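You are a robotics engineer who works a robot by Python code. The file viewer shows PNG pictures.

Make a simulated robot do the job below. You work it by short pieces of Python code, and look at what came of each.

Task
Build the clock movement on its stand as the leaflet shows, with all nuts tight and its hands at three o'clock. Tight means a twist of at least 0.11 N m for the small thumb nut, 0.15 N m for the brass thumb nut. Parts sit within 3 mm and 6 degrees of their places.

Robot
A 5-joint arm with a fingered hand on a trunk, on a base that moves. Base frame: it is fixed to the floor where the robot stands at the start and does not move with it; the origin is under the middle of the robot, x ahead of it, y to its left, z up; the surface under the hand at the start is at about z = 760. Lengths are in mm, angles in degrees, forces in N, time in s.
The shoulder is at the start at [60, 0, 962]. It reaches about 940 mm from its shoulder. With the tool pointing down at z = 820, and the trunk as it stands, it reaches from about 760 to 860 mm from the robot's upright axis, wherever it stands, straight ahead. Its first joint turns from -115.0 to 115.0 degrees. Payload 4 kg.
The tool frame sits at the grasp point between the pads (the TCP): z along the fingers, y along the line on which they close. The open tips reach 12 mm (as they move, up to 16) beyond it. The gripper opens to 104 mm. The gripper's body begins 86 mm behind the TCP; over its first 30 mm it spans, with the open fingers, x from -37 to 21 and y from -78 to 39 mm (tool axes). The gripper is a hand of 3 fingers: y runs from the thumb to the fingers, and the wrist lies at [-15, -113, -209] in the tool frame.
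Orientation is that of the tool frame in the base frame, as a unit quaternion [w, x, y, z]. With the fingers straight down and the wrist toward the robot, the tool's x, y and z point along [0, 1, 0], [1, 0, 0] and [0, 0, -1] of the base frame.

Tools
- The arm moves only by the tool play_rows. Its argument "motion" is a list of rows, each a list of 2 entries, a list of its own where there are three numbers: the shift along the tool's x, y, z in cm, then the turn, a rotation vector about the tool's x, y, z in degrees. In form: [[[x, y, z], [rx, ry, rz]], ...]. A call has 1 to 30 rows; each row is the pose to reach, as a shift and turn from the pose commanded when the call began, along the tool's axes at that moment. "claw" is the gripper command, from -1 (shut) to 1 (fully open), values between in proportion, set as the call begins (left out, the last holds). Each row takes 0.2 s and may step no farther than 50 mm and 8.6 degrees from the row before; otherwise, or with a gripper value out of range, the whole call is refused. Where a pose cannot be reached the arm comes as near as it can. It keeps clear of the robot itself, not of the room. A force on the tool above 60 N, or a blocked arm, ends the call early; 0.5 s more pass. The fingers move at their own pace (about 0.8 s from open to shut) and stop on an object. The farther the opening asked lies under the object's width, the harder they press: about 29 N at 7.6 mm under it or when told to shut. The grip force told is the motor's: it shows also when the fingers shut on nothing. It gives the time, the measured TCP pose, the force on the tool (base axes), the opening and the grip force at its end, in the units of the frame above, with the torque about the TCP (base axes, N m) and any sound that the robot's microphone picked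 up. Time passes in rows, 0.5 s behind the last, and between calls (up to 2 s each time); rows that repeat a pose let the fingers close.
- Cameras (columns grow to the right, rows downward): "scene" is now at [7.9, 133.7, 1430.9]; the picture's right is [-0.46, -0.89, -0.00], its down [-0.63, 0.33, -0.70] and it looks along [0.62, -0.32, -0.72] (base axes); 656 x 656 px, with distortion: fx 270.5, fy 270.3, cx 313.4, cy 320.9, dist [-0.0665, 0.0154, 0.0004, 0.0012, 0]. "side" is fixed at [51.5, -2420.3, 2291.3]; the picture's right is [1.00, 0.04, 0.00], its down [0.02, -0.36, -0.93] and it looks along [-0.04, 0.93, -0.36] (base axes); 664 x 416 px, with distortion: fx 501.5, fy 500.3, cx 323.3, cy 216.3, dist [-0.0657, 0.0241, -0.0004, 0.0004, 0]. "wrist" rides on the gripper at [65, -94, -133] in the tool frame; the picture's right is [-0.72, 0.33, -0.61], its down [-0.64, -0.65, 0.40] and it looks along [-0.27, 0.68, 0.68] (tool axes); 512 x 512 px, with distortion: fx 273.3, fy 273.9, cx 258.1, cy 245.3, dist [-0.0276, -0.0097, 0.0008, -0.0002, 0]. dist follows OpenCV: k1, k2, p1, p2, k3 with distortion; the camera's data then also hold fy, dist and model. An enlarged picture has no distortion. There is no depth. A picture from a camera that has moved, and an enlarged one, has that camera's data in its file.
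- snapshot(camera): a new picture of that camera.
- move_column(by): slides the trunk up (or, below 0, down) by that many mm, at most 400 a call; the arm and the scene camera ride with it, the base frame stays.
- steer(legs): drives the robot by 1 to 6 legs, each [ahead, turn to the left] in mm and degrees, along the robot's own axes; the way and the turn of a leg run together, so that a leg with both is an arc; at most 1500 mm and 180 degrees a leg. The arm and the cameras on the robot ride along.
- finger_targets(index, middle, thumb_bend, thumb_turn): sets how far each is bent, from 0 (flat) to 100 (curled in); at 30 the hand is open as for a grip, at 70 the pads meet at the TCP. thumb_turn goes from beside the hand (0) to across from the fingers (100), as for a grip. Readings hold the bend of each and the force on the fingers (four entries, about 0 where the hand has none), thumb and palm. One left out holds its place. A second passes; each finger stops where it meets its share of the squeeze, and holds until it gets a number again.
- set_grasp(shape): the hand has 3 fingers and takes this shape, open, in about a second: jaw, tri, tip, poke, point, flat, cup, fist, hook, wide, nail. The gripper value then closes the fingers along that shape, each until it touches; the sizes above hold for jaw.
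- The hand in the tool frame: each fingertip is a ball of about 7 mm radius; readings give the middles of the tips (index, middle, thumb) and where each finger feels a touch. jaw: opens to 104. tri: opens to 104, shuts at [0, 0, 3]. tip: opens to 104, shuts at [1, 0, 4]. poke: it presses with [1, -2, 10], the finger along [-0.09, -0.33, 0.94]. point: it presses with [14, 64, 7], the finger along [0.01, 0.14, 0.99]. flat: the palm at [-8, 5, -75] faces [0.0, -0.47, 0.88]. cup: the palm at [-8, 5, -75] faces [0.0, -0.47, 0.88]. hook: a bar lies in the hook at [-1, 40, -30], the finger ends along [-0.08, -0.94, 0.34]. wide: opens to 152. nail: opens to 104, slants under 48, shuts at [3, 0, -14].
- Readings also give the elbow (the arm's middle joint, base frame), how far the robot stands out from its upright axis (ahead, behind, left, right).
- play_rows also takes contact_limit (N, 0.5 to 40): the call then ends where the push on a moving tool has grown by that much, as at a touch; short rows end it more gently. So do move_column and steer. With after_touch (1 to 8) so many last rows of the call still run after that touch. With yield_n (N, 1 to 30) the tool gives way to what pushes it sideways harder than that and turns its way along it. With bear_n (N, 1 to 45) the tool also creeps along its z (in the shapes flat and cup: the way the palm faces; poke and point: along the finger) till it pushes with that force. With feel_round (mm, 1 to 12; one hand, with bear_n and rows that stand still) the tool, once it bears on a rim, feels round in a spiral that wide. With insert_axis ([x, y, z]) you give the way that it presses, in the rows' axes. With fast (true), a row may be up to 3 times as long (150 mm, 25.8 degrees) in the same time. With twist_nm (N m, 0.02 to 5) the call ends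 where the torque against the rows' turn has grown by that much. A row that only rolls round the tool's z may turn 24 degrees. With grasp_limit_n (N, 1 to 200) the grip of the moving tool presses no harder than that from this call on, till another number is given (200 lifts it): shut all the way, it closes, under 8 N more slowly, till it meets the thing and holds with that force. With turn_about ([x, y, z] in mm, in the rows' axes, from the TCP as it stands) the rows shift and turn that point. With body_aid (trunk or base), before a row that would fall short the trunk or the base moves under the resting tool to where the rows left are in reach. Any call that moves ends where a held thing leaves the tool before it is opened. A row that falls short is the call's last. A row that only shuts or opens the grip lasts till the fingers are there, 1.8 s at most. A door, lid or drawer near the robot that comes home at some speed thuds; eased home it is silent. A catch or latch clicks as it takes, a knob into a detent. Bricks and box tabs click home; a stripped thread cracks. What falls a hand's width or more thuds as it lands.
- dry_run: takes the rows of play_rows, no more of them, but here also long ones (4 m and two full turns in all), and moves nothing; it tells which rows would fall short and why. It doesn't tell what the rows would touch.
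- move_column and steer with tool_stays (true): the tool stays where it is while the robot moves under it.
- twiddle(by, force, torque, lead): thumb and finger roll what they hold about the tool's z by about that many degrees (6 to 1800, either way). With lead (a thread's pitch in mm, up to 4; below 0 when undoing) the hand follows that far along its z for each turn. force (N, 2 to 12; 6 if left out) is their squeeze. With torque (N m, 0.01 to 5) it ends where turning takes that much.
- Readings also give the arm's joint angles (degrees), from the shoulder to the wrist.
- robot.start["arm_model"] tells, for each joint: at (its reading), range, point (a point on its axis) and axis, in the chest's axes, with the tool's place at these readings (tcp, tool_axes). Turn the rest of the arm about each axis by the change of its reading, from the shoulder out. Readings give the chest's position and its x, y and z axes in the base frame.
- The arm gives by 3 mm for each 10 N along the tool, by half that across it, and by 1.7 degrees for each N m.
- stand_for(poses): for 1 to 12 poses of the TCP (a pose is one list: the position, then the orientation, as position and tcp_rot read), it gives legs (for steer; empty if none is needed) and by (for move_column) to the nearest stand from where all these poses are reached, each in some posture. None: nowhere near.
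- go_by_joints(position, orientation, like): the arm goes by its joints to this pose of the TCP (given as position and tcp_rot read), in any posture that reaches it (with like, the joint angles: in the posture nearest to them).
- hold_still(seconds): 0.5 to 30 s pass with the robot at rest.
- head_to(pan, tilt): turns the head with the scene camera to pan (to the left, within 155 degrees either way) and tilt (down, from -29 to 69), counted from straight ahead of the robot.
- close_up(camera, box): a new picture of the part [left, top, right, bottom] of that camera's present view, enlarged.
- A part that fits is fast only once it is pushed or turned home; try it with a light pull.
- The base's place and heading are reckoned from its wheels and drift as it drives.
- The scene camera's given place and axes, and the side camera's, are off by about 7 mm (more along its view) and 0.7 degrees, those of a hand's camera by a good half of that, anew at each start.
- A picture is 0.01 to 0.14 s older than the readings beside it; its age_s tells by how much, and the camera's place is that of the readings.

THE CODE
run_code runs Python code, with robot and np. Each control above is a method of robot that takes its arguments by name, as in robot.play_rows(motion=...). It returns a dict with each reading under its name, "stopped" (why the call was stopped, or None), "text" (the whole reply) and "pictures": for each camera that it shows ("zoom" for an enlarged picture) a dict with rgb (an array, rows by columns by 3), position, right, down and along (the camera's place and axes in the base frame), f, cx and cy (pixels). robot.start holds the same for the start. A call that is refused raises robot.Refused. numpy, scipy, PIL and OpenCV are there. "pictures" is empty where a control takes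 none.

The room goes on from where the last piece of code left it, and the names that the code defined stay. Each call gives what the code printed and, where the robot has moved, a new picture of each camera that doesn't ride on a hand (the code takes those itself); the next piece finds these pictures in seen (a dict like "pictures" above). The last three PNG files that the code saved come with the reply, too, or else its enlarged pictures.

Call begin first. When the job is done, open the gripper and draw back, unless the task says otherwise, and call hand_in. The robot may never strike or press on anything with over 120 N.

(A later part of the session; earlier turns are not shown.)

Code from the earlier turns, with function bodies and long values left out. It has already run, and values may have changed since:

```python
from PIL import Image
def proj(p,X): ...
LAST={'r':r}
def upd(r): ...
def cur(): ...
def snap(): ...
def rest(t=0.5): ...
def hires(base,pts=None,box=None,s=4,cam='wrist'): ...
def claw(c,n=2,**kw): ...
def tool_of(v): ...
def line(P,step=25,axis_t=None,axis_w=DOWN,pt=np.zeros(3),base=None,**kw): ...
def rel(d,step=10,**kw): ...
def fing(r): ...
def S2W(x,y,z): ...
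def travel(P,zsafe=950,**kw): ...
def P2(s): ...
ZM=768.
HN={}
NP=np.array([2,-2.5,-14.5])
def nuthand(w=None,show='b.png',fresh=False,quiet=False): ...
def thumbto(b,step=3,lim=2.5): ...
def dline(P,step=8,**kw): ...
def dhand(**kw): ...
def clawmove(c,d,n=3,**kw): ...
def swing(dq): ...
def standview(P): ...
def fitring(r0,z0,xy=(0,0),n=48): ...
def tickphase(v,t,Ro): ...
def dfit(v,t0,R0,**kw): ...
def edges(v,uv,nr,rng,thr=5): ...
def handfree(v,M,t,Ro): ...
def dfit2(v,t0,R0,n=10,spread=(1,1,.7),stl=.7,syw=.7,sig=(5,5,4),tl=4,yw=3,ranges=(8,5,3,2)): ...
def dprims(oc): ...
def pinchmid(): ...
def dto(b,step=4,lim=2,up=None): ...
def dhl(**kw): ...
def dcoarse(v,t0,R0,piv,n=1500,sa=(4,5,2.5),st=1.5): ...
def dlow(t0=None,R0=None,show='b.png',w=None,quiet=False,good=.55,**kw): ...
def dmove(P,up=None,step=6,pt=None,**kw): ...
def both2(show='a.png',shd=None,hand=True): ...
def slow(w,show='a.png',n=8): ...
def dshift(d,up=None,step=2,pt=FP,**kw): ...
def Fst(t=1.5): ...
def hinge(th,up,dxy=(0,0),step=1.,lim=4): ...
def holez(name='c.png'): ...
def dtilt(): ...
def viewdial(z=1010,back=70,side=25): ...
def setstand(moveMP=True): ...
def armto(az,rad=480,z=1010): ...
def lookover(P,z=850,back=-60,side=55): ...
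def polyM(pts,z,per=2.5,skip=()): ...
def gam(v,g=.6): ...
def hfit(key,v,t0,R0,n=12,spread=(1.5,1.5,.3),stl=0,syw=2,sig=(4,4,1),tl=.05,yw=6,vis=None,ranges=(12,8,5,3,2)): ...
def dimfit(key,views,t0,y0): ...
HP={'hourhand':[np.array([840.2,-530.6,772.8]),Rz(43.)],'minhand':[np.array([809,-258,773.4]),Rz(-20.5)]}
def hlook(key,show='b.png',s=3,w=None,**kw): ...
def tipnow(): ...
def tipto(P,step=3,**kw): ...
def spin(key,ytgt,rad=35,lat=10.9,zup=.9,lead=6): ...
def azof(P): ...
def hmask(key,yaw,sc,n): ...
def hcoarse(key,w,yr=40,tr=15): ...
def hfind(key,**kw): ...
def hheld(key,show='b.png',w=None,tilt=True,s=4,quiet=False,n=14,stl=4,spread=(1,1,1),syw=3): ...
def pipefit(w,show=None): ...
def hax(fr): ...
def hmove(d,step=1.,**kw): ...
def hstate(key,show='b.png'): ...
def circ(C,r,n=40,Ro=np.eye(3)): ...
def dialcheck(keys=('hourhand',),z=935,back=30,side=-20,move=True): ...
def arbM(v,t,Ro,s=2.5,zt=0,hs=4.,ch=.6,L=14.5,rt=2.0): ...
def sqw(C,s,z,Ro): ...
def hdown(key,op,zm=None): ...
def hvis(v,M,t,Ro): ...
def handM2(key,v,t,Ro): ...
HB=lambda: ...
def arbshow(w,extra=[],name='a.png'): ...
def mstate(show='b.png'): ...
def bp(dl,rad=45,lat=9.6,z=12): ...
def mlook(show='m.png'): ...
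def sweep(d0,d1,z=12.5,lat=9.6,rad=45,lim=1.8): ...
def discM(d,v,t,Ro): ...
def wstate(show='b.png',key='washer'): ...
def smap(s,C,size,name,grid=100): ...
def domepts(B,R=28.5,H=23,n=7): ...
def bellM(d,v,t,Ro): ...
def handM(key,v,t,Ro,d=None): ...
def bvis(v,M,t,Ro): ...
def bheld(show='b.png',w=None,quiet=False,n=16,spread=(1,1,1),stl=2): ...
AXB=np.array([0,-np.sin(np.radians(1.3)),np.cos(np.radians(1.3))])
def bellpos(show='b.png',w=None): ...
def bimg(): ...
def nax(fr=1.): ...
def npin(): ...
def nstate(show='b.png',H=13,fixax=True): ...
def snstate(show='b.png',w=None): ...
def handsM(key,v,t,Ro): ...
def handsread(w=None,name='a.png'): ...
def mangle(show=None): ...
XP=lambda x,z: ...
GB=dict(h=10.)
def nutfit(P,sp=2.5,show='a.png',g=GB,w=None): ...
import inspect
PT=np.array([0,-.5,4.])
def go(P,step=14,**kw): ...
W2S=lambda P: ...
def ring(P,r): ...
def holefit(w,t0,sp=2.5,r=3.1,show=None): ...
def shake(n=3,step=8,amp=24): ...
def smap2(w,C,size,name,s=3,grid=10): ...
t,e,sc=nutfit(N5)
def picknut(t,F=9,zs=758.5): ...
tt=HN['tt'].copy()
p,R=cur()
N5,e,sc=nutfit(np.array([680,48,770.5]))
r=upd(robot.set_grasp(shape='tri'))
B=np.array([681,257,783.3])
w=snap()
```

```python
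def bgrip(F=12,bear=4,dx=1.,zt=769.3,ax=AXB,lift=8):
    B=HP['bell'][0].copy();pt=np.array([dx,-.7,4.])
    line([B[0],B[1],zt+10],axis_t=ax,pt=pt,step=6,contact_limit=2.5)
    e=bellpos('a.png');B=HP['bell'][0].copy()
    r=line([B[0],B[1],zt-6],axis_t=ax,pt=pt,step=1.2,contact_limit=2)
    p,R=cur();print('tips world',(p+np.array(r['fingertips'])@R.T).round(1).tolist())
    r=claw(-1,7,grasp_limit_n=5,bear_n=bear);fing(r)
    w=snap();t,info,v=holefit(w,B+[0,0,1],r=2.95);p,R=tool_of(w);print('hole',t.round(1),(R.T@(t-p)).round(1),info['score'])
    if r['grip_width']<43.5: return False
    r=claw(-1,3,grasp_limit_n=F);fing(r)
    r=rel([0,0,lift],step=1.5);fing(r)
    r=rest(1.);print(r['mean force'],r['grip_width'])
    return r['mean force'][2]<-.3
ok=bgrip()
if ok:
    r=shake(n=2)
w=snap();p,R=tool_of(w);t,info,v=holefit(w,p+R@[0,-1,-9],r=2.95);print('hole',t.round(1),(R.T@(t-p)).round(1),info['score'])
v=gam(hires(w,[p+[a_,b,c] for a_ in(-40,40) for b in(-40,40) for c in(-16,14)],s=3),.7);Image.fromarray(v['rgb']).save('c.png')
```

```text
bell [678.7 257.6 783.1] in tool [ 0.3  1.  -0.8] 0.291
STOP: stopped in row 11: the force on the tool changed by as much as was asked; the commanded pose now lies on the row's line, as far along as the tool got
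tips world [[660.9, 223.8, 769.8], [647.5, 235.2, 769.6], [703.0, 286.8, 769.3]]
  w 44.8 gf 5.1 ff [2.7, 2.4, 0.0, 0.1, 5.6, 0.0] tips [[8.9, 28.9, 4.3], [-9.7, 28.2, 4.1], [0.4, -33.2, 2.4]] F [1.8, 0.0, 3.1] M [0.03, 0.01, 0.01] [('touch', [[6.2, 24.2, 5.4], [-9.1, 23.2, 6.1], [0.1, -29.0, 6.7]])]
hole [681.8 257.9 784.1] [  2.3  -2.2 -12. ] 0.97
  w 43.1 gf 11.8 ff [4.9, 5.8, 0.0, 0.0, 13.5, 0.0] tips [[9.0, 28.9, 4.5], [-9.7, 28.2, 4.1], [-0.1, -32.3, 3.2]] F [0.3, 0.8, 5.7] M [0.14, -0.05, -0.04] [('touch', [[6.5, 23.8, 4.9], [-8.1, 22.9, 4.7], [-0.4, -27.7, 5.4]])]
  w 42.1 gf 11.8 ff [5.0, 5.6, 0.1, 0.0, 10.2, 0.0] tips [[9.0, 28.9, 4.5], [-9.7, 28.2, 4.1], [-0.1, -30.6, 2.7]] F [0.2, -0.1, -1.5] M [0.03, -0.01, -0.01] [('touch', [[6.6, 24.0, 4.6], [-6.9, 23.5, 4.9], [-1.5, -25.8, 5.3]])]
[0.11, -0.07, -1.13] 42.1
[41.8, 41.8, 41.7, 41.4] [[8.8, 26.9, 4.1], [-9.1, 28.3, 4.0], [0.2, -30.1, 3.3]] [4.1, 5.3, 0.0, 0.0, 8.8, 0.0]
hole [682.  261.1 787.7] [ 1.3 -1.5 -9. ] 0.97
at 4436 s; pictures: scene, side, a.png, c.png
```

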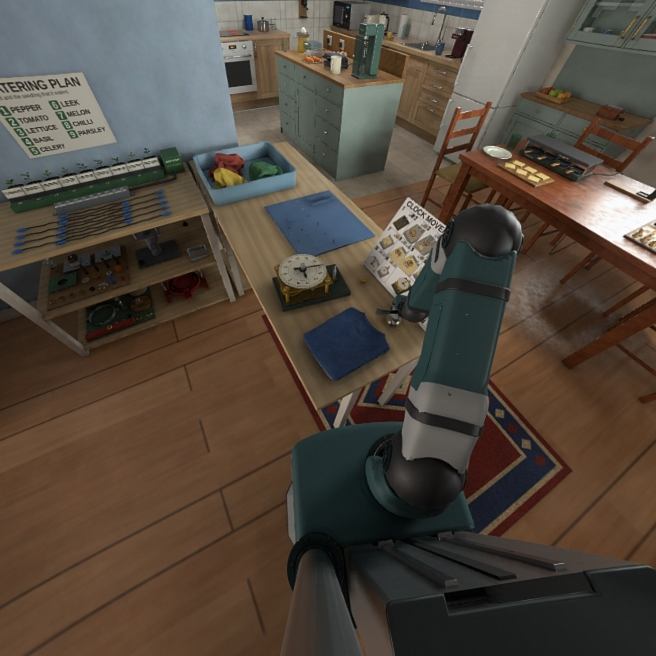

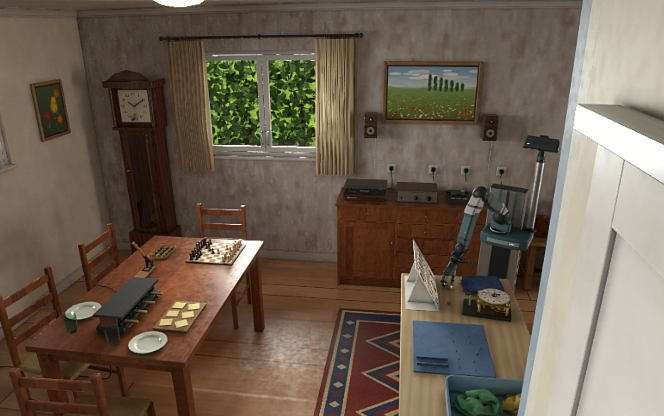

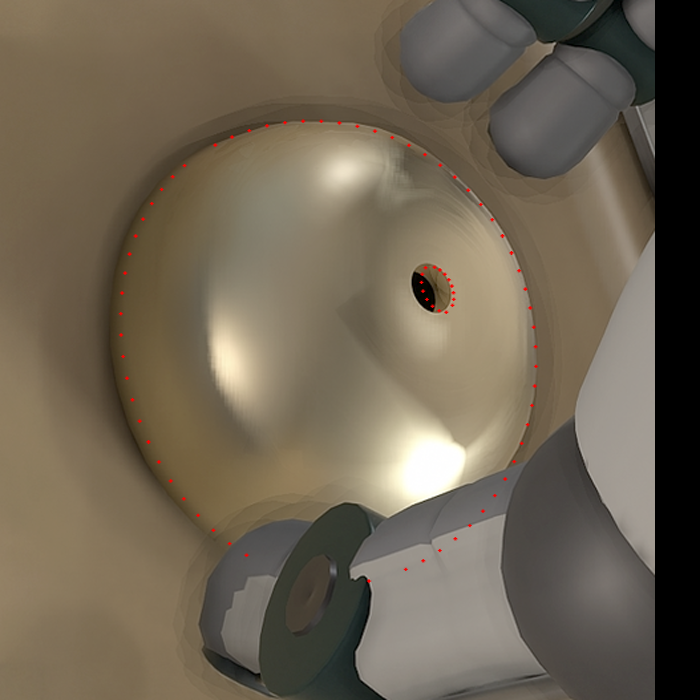

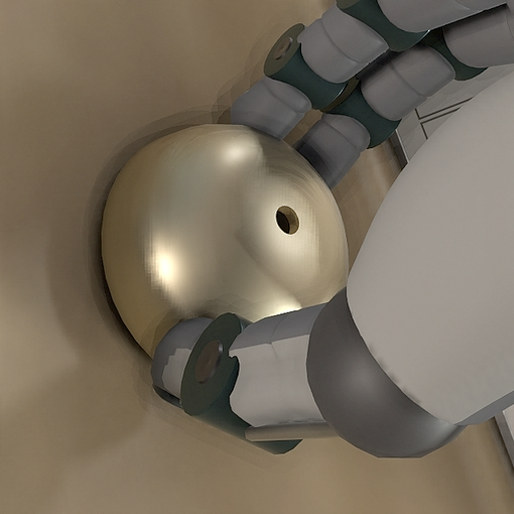

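```python
def gob(P,step=10,ax=None,**kw):
    r=line(P,axis_t=AXB if ax is None else ax,pt=PT,step=step,**kw);print(r['clock'],np.round(r['position']),'w',r['grip_width'],r['fingertips'],r['ft_force'],r['stopped']);return r['grip_width']>39.5 and not r['stopped']
Q=S2W(70,199,0);print(Q)
ok=gob([695,170,778.5])
if ok: ok=gob([Q[0],Q[1],778.5])
r=rest(.6);print(r['mean force'])
r=line([*(cur()[0][:2]),763],axis_t=AXB,pt=PT,step=1.2,contact_limit=2);fing(r)
claw(-1,2,grasp_limit_n=3);r=claw(58/52-1,4);fing(r);p,R=cur();P=p+R@PT;print(P)
rel([0,0,18],step=6,contact_limit=4)
HP['bell']=[np.array([P[0],P[1],783.2]),np.eye(3)]
w=snap()
for k in range(2): e=bellpos('a.png',w=w)
Image.fromarray(w['rgb']).resize((900,900)).save('b.png');print(W2S(HP['bell'][0]))
```

```text
[729.56  87.42 784.74]
4438.4 [696. 170. 782.] w 41.2 [[8.8, 26.9, 4.1], [-9.1, 28.3, 4.0], [0.9, -28.8, 3.5]] [0.5, 0.3, -1.1] None
4440.5 [731.  90. 784.] w 40.1 [[8.8, 26.9, 4.1], [-9.1, 28.3, 4.0], [0.6, -28.6, 2.8]] [0.1, 0.8, -1.0] None
[-0.06, -0.14, -0.82]
STOP: stopped in row 8: the force on the tool changed by as much as was asked; the commanded pose now lies on the row's line, as far along as the tool got
  w 40.0 gf 11.9 ff [3.8, 5.2, 0.0, 0.0, 9.3, 0.0] tips [[8.8, 26.9, 4.1], [-9.1, 28.3, 4.0], [0.6, -28.6, 2.8]] F [-0.2, 0.7, 0.8] M [0.02, -0.01, -0.02] [('touch', [[7.3, 21.8, 4.4], [-8.2, 22.9, 5.4], [0.0, -23.2, 5.1]])]
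  w 57.7 gf 0.0 ff [0.0, 0.1, 0.0, 0.0, 0.1, 0.1] tips [[8.6, 35.0, 3.7], [-8.2, 36.6, 3.8], [-0.8, -37.0, 3.1]] F [-0.4, 0.2, 0.6] M [-0.01, 0.01, -0.01] []
[729.07  89.25 772.99]
bell [729.2  89.9 783.5] in tool [-1.3 -0.2 11.9] 0.318
bell [729.3  89.9 783.8] in tool [-1.2 -0.3 11.7] 0.33
[ 72.45 199.47  -0.94]
at 4447 s; pictures: scene, side, a.png, b.png
```

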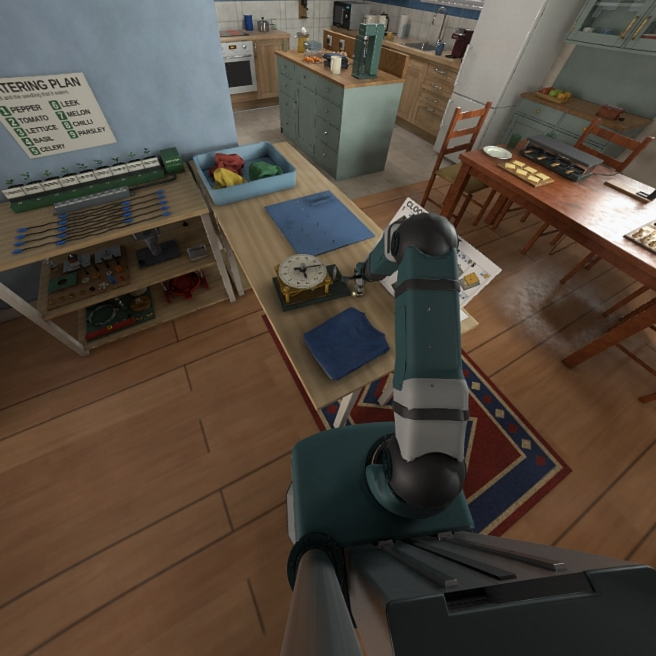

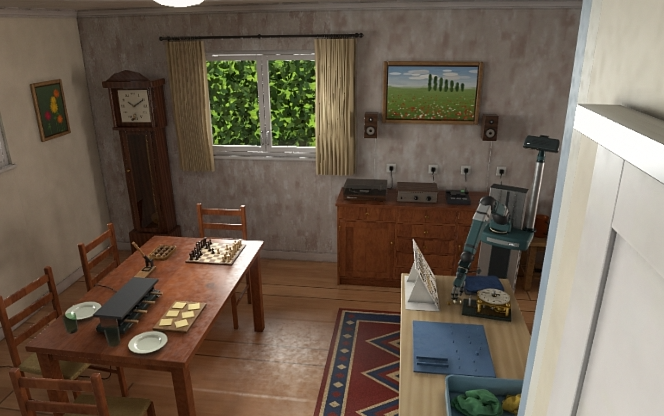

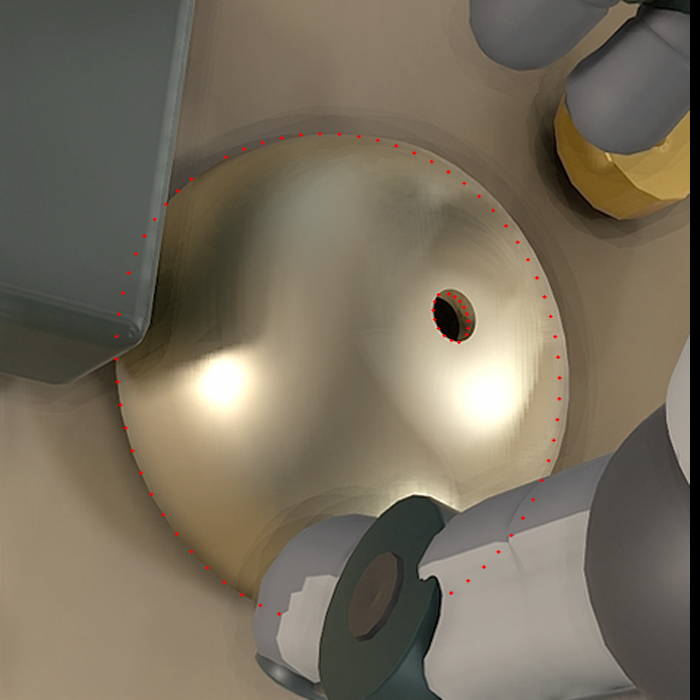

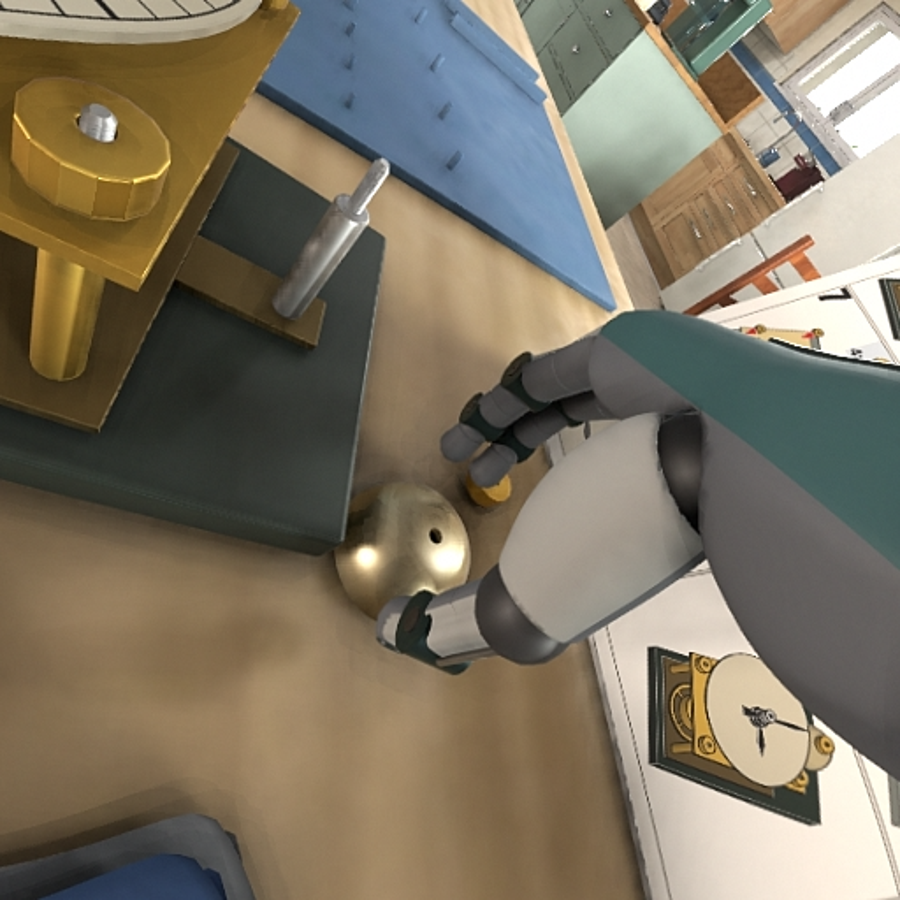

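```python
def bgrip(F=12,bear=4,dx=1.5,zt=769.3,ax=AXB,lift=8,ztop=784.2,dy=-1.2):
    B=HP['bell'][0].copy();B[2]=ztop;pt=np.array([dx,dy,4.])
    line([B[0],B[1],zt+10],axis_t=ax,pt=pt,step=6,contact_limit=2.5)
    for k in range(2):
        w=snap();t,info,v=holefit(w,B,r=2.95,show='a.png');p,R=tool_of(w);print('hole',t.round(1),info['score'])
        if info['score']>.6: B=t;break
    r=line([B[0],B[1],zt-6],axis_t=ax,pt=pt,step=1.2,contact_limit=2)
    p,R=cur();print('tips world',(p+np.array(r['fingertips'])@R.T).round(1).tolist())
    r=claw(-1,7,grasp_limit_n=5,bear_n=bear);fing(r)
    w=snap();t,info,v=holefit(w,B,r=2.95);p,R=tool_of(w);print('hole',t.round(1),(R.T@(t-p)).round(1),info['score'])
    if r['grip_width']<43.5: return False
    r=claw(-1,3,grasp_limit_n=F);fing(r)
    r=rel([0,0,lift],step=1.5);fing(r)
    r=rest(.6);print(r['mean force'],r['grip_width'])
    return r['mean force'][2]<-.3 and r['grip_width']>41.3
ok=bgrip();print(ok)
if ok:
    p,R=cur();P=p+R@PT;Q=S2W(66,130,0)
    ok=gob([P[0],P[1],799],7)
    if ok:
        ok=gob([Q[0],Q[1],799],10)
        r=line([Q[0],Q[1],784],axis_t=AXB,pt=PT,step=1.5,contact_limit=2);fing(r);p,R=cur();print((p+R@PT).round(1),W2S(p+R@PT).round(1))
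w=snap();Image.fromarray(w['rgb']).resize((900,900)).save('b.png')
```

```text
hole [729.1  89.6 784.2] 1.0
STOP: stopped in row 13: the force on the tool changed by as much as was asked; the commanded pose now lies on the row's line, as far along as the tool got
tips world [[718.8, 53.1, 769.6], [703.2, 59.5, 769.6], [744.2, 121.1, 768.5]]
  w 45.2 gf 5.3 ff [2.2, 2.3, 0.0, 0.1, 7.3, 0.0] tips [[9.6, 27.8, 4.4], [-8.0, 27.9, 3.8], [0.4, -33.0, 3.2]] F [2.5, 0.1, 4.2] M [0.14, -0.08, -0.02] [('touch', [[7.5, 22.9, 4.8], [-6.8, 23.4, 5.2], [1.3, -31.1, 6.9]])]
hole [729.7  89.9 784.2] [  1.3  -1.9 -11.7] 0.99
  w 43.9 gf 12.0 ff [5.4, 5.2, 0.0, 0.1, 12.4, 0.0] tips [[9.6, 27.8, 4.4], [-9.3, 28.7, 4.3], [-0.3, -30.8, 3.0]] F [1.8, 1.3, 3.9] M [0.02, -0.07, 0.05] [('touch', [[7.0, 24.0, 4.7], [-7.3, 23.6, 5.0], [0.1, -27.4, 4.5]])]
  w 42.8 gf 12.6 ff [4.6, 5.2, 0.0, 0.1, 9.6, 0.0] tips [[9.2, 27.2, 4.0], [-9.3, 28.7, 4.3], [0.6, -31.7, 3.0]] F [0.5, -0.5, -0.1] M [-0.01, -0.01, -0.01] [('touch', [[7.4, 23.2, 5.4], [-8.3, 23.5, 4.8], [0.3, -26.2, 3.6]])]
[0.35, 0.02, -0.7] 41.6
True
4457.4 [727.  90. 803.] w 41.5 [[9.2, 27.2, 4.0], [-9.3, 28.7, 4.3], [-0.1, -29.8, 3.3]] [0.5, -1.3, -2.4] None
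4459.4 [798.  77. 804.] w 41.5 [[7.9, 26.4, 3.4], [-9.6, 25.8, 4.6], [-0.1, -29.8, 3.3]] [-0.4, 0.3, -1.3] None
STOP: stopped in row 4: the force on the tool changed by as much as was asked; the commanded pose now lies on the row's line, as far along as the tool got
  w 35.9 gf 4.5 ff [0.3, 3.5, 0.0, 0.0, 5.0, 0.1] tips [[8.0, 21.7, 3.3], [-7.8, 25.3, 4.0], [-0.9, -24.6, 2.0]] F [-0.2, -0.8, 5.3] M [0.04, -0.03, 0.07] [('touch', [[6.0, 19.4, 6.8], [-4.5, 22.8, 11.1], [-0.6, -21.7, 5.9]])]
[799.1  75.5 799.9] [ 65.2 128.7  15.1]
at 4461 s; pictures: scene, side, a.png, b.png
```

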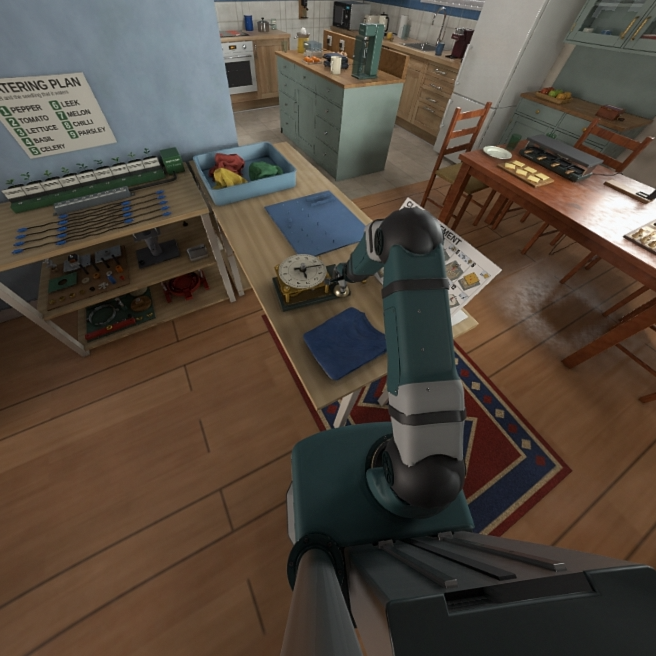

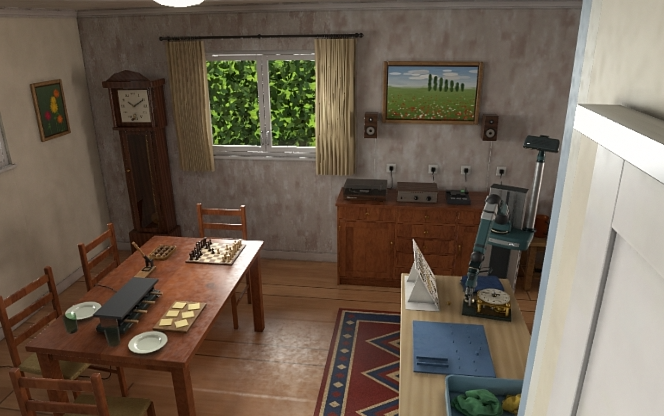

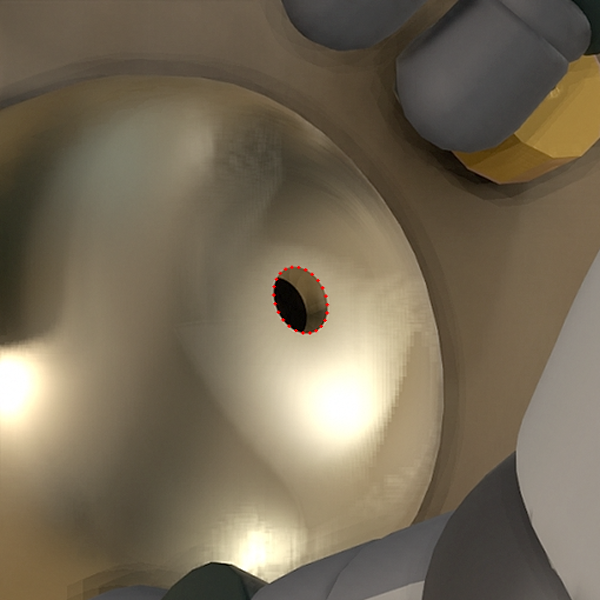

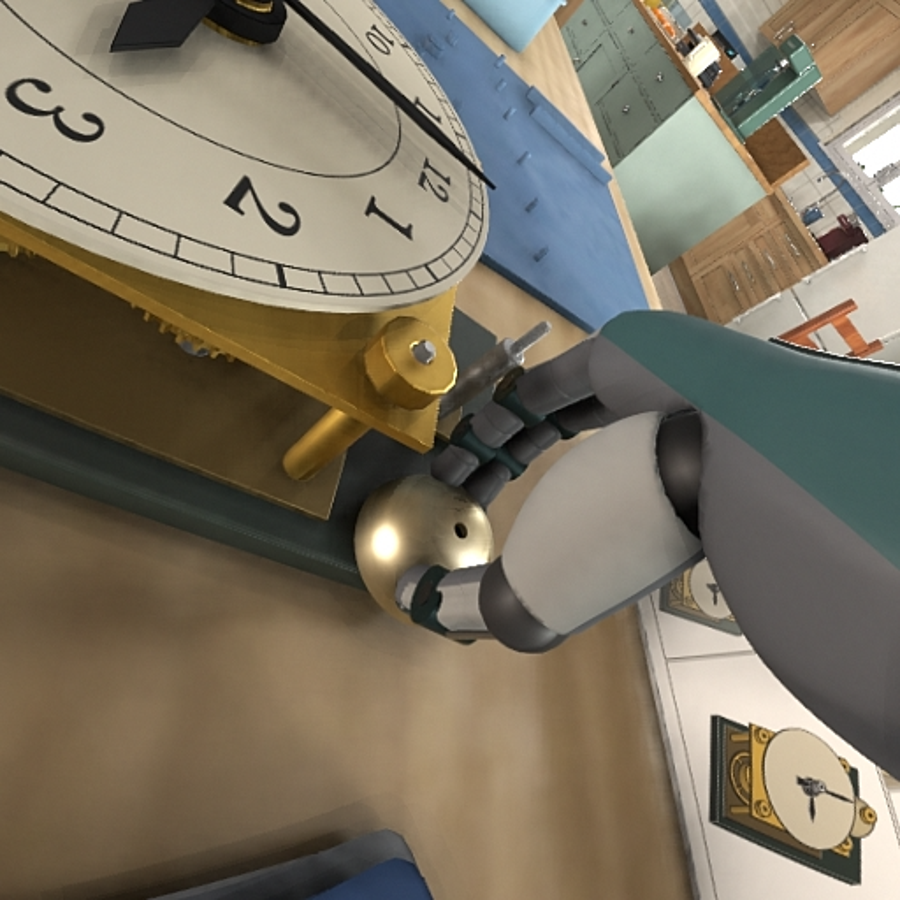

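```python
r=claw(56/52-1,4,grasp_limit_n=3);fing(r)
rel([0,0,22],step=6,contact_limit=3)
w=snap();p,R=tool_of(w)
t,info,v=holefit(w,S2W(66,129,20),r=2.95,sp=4,show='a.png');print(t.round(1),W2S(t).round(1),info['score'])
smap2(w,[70,125,-4],110,'b.png',grid=10)
Image.fromarray(w['rgb']).resize((900,900)).save('c.png')
```

```text
w 55.7 gf 0.0 ff [0.0, 0.0, 0.1, 0.0, 0.0, 0.1] tips [[8.9, 34.7, 3.9], [-7.9, 34.6, 4.1], [-0.3, -36.1, 3.5]] F [-0.3, 0.2, 0.4] M [-0.01, 0.0, -0.03] []
[795.   76.9 804.7] [ 66.2 132.9  20. ] 1.0
at 4465 s; pictures: scene, side, a.png, b.png, c.png
```

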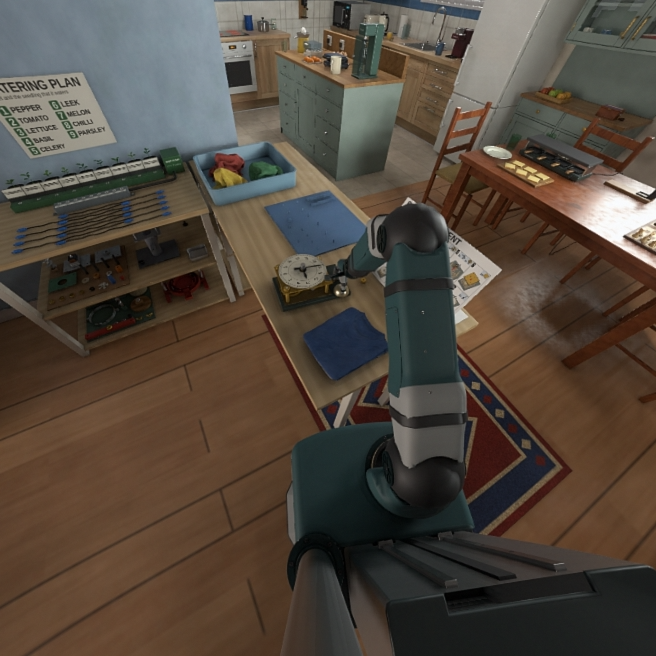

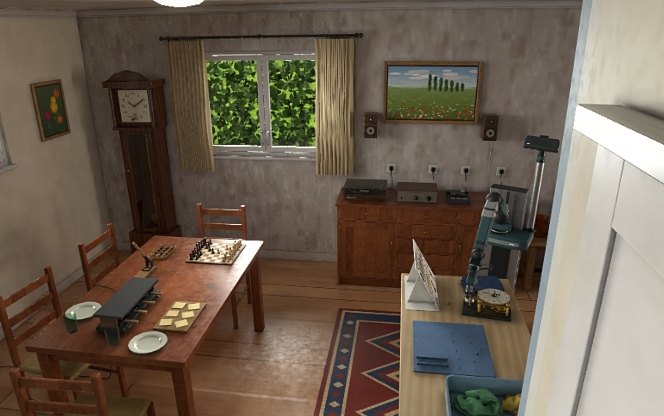

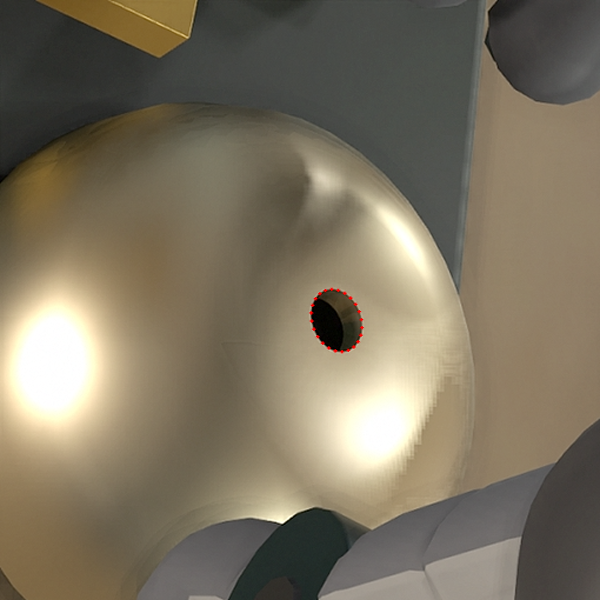

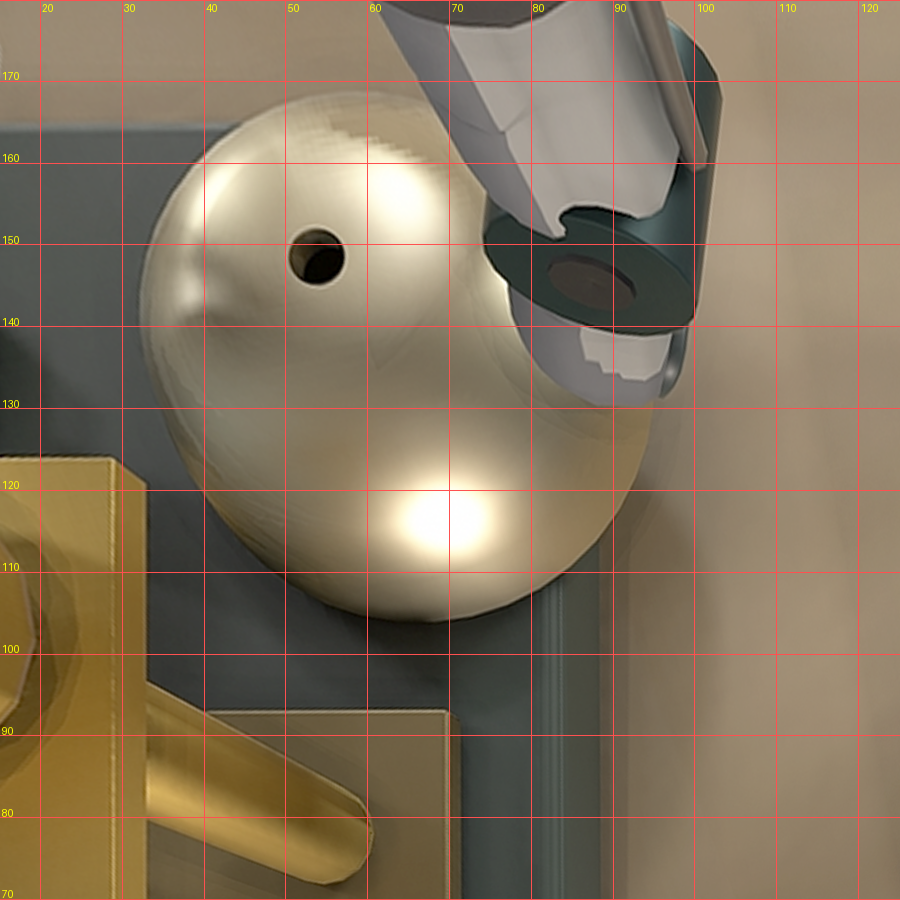

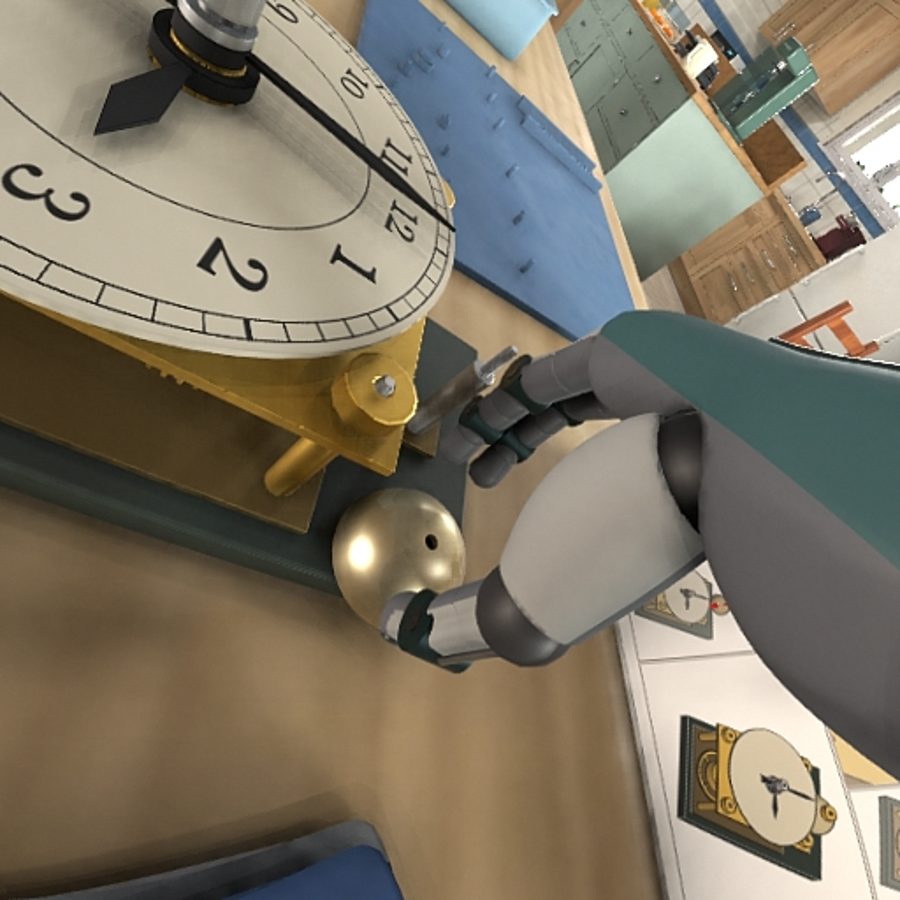

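```python
AX9=np.array([0,-np.sin(np.radians(9.3)),np.cos(np.radians(9.3))])
B=t.copy();pt=np.array([1.,-.8,4.])
claw(60/52-1,2,grasp_limit_n=200)
line([B[0],B[1],812],axis_t=AX9,pt=pt,step=6,contact_limit=2.5)
line([B[0],B[1],793],axis_t=AX9,pt=pt,step=4,contact_limit=2.5)
w=snap();t,info,v=holefit(w,B,r=2.95);print('hole',t.round(1),info['score'])
if info['score']>.6: B=t
r=line([B[0],B[1],777],axis_t=AX9,pt=pt,step=1.2,contact_limit=2);fing(r)
p,R=cur();print('tips world',(p+np.array(r['fingertips'])@R.T).round(1).tolist(),(p+R@pt).round(1))
w=snap();p,R=tool_of(w);v=gam(hires(w,[p+[a_,b,c] for a_ in(-45,45) for b in(-45,45) for c in(-16,14)],s=3),.7);Image.fromarray(v['rgb']).save('a.png')
```

```text
hole [797.   77.9 804.7] 0.98
STOP: stopped in row 10: the force on the tool changed by as much as was asked; the commanded pose now lies on the row's line, as far along as the tool got
  w 58.5 gf 0.0 ff [0.0, 0.6, 0.1, 0.1, 0.1, 0.0] tips [[8.2, 36.8, 3.1], [-8.7, 37.8, 4.3], [0.3, -36.8, 3.4]] F [-0.2, -0.2, 1.0] M [-0.01, 0.03, -0.02] [('touch', [None, [-11.6, 36.8, 12.2], None])]
tips world [[789.6, 40.4, 790.4], [773.4, 45.4, 789.4], [808.5, 111.0, 778.4]] [796.3  77.5 783.5]
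at 4470 s; pictures: scene, side, a.png
```

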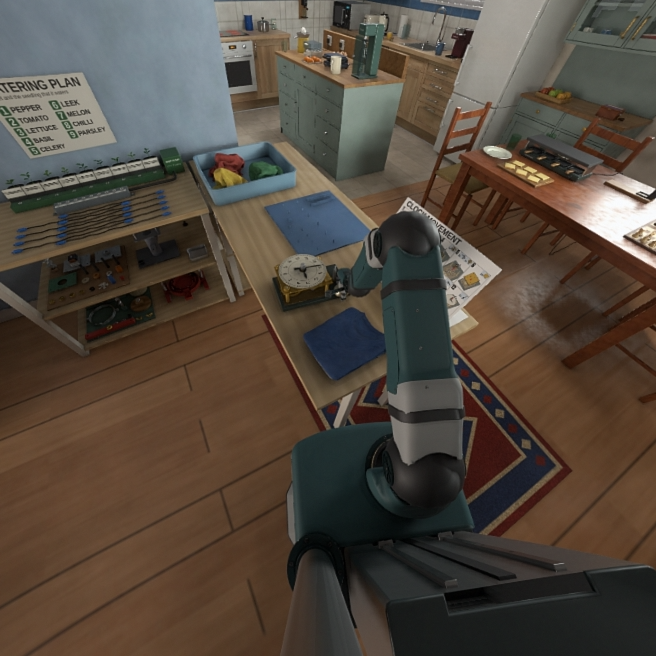

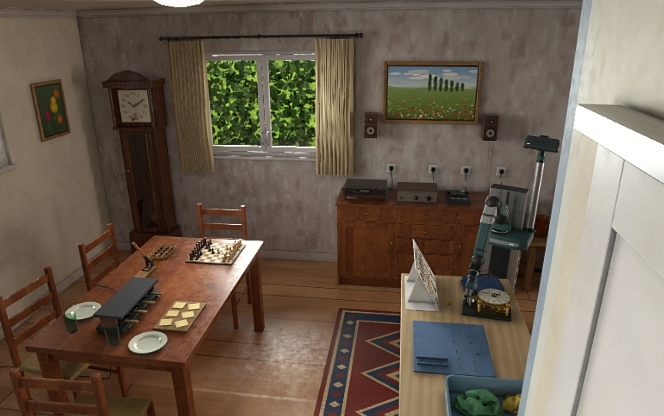

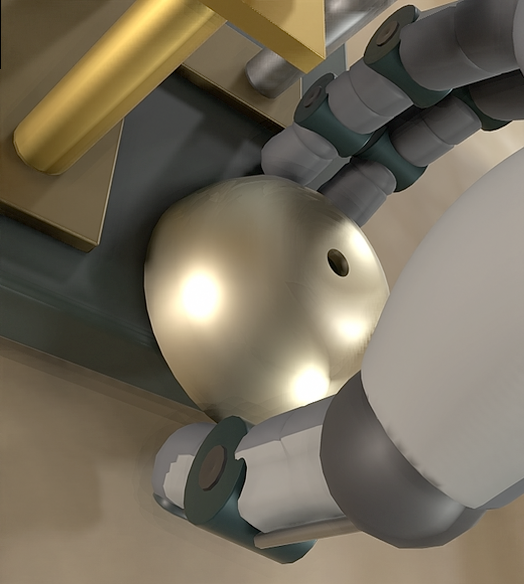

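```python
r=claw(-1,7,grasp_limit_n=5,bear_n=2.5);fing(r)
p,R=cur();print('tips world',(p+np.array(r['fingertips'])@R.T).round(1).tolist())
w=snap();t,info,v=holefit(w,B,r=2.95);p,R=tool_of(w);print('hole',t.round(1),(R.T@(t-p)).round(1),info['score'])
v=gam(hires(w,[p+[a_,b,c] for a_ in(-45,45) for b in(-45,45) for c in(-16,14)],s=3),.7);Image.fromarray(v['rgb']).save('a.png')
if r['grip_width']>44:
    r=claw(-1,3,grasp_limit_n=12);fing(r)
    r=rel([0,0,8],step=1.5);fing(r)
    r=rest(1.);print(r['mean force'],r['grip_width']);fing(r)
    w=snap();p,R=tool_of(w);v=gam(hires(w,[p+[a_,b,c] for a_ in(-45,45) for b in(-45,45) for c in(-16,14)],s=3),.7);Image.fromarray(v['rgb']).save('b.png')
```

```text
w 49.5 gf 4.8 ff [2.4, 4.7, 0.1, 0.0, 4.0, 0.0] tips [[8.7, 32.1, 4.6], [-9.2, 31.7, 4.4], [0.8, -32.4, 3.5]] F [-0.1, -0.6, 1.6] M [-0.1, 0.08, 0.0] [('touch', [[5.4, 26.5, 5.1], [-9.3, 29.4, 8.6], [-1.2, -27.4, 2.4]])]
tips world [[791.3, 43.8, 789.4], [774.8, 50.8, 789.6], [807.2, 106.1, 779.9]]
hole [795.   75.1 804.8] [  0.9   4.5 -15.9] 0.99
  w 32.5 gf 11.9 ff [6.4, 0.8, 0.0, 0.0, 8.7, 0.0] tips [[6.6, 22.1, 3.3], [-8.3, 20.4, 2.2], [-0.9, -22.0, 1.8]] F [2.6, 5.9, 7.1] M [-0.14, -0.03, 0.04] [('touch', [[12.9, 21.3, 10.9], [-8.1, 14.2, -0.5], [1.4, -16.7, 4.9]])]
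STOP: stopped in row 6: the held thing left the tool; the commanded pose is now the measured one
  w 26.5 gf 8.5 ff [0.2, 0.3, 0.0, 0.0, 5.7, 0.0] tips [[7.8, 17.6, 2.7], [-9.0, 17.5, 2.8], [0.5, -16.7, 1.2]] F [-0.2, 3.7, 4.4] M [0.05, -0.05, 0.01] [('touch', [None, [-8.1, 10.6, 0.6], [1.5, -17.0, 8.7]])]
[1.46, 5.0, 3.47] 22.5
  w 22.5 gf 11.7 ff [0.1, 0.3, 0.0, 0.0, 9.1, 0.0] tips [[8.5, 12.9, 1.8], [-8.9, 13.0, 0.3], [0.0, -14.3, 1.2]] F [1.7, 6.6, 3.2] M [0.15, -0.06, 0.0] [('touch', [None, None, [1.4, -15.1, 8.3]])]
at 4476 s; pictures: scene, side, a.png, b.png
```

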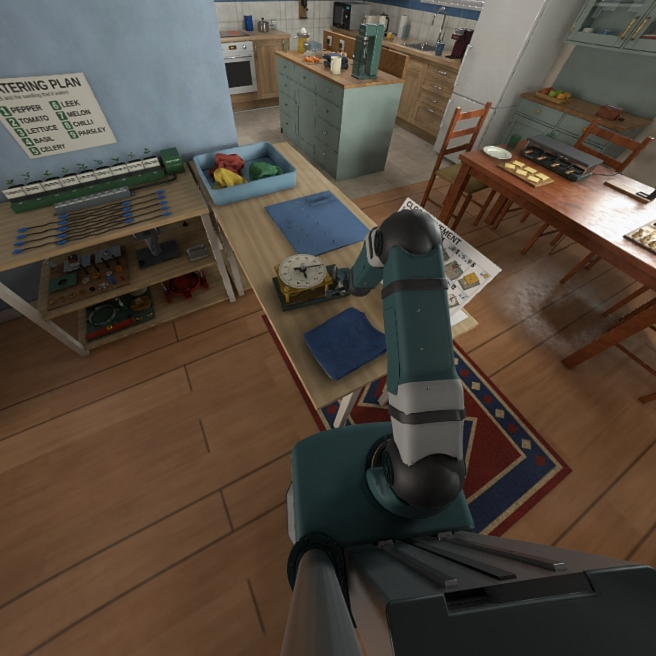

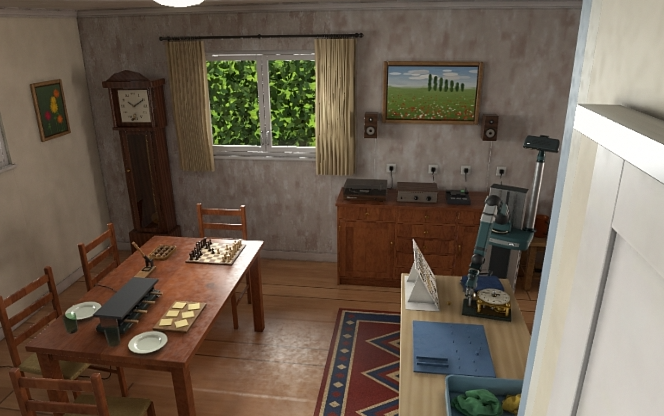

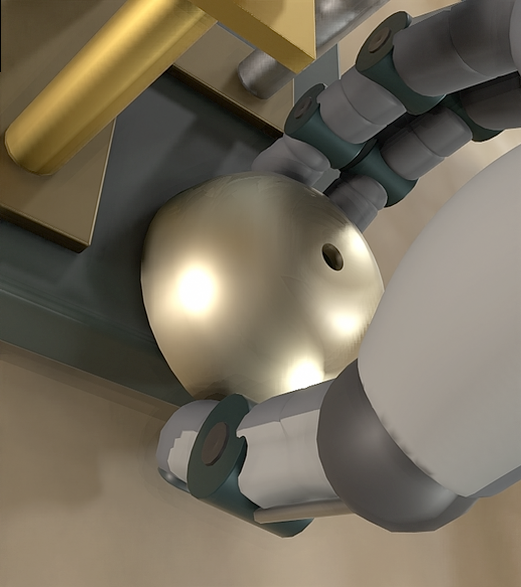

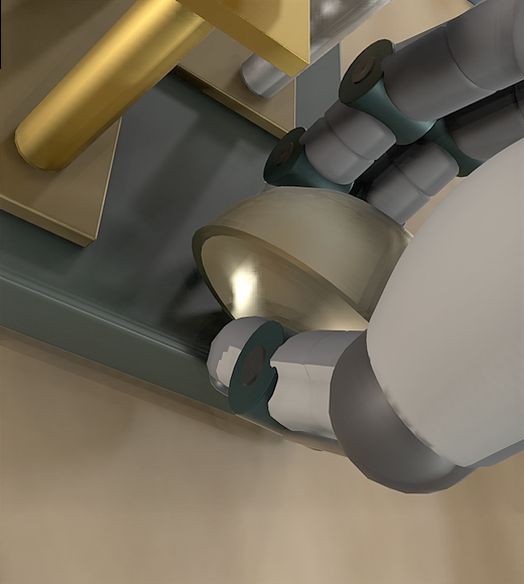

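```python
w=snap();p,R=tool_of(w);T=np.array(LAST['r']['fingertips']);print('tips stand',[W2S(p+R@x).round(1) for x in T],LAST['r']['bend'])
v=gam(hires(w,[p+[a_,b,c] for a_ in(-40,40) for b in(-40,40) for c in(-16,40)],s=5),.7);Image.fromarray(v['rgb']).save('a.png');WB,VB=w,v
for cam,nm,hw in(('scene','b.png',28),('side','c.png',22)):
    s=robot.snapshot(camera=cam)['pictures'][cam];u=proj(s,p+[0,0,10]);z=robot.close_up(camera=cam,box=[int(u[0]-hw),int(u[1]-hw),int(u[0]+hw),int(u[1]+hw)])['pictures']['zoom']
    Image.fromarray(gam(z,.7)['rgb']).resize((800,int(800*z['rgb'].shape[0]/z['rgb'].shape[1])),Image.LANCZOS).save(nm)
print(v['rgb'].shape)
```

```text
tips stand [array([ 56.2, 126. ,   7.2]), array([ 61. , 142.7,   8.8]), array([ 84.5, 127. ,   3.7])] [68.0, 67.0, 62.0, 100.0]
(1013, 981, 3)
at 4476 s; pictures: a.png, b.png, c.png
```

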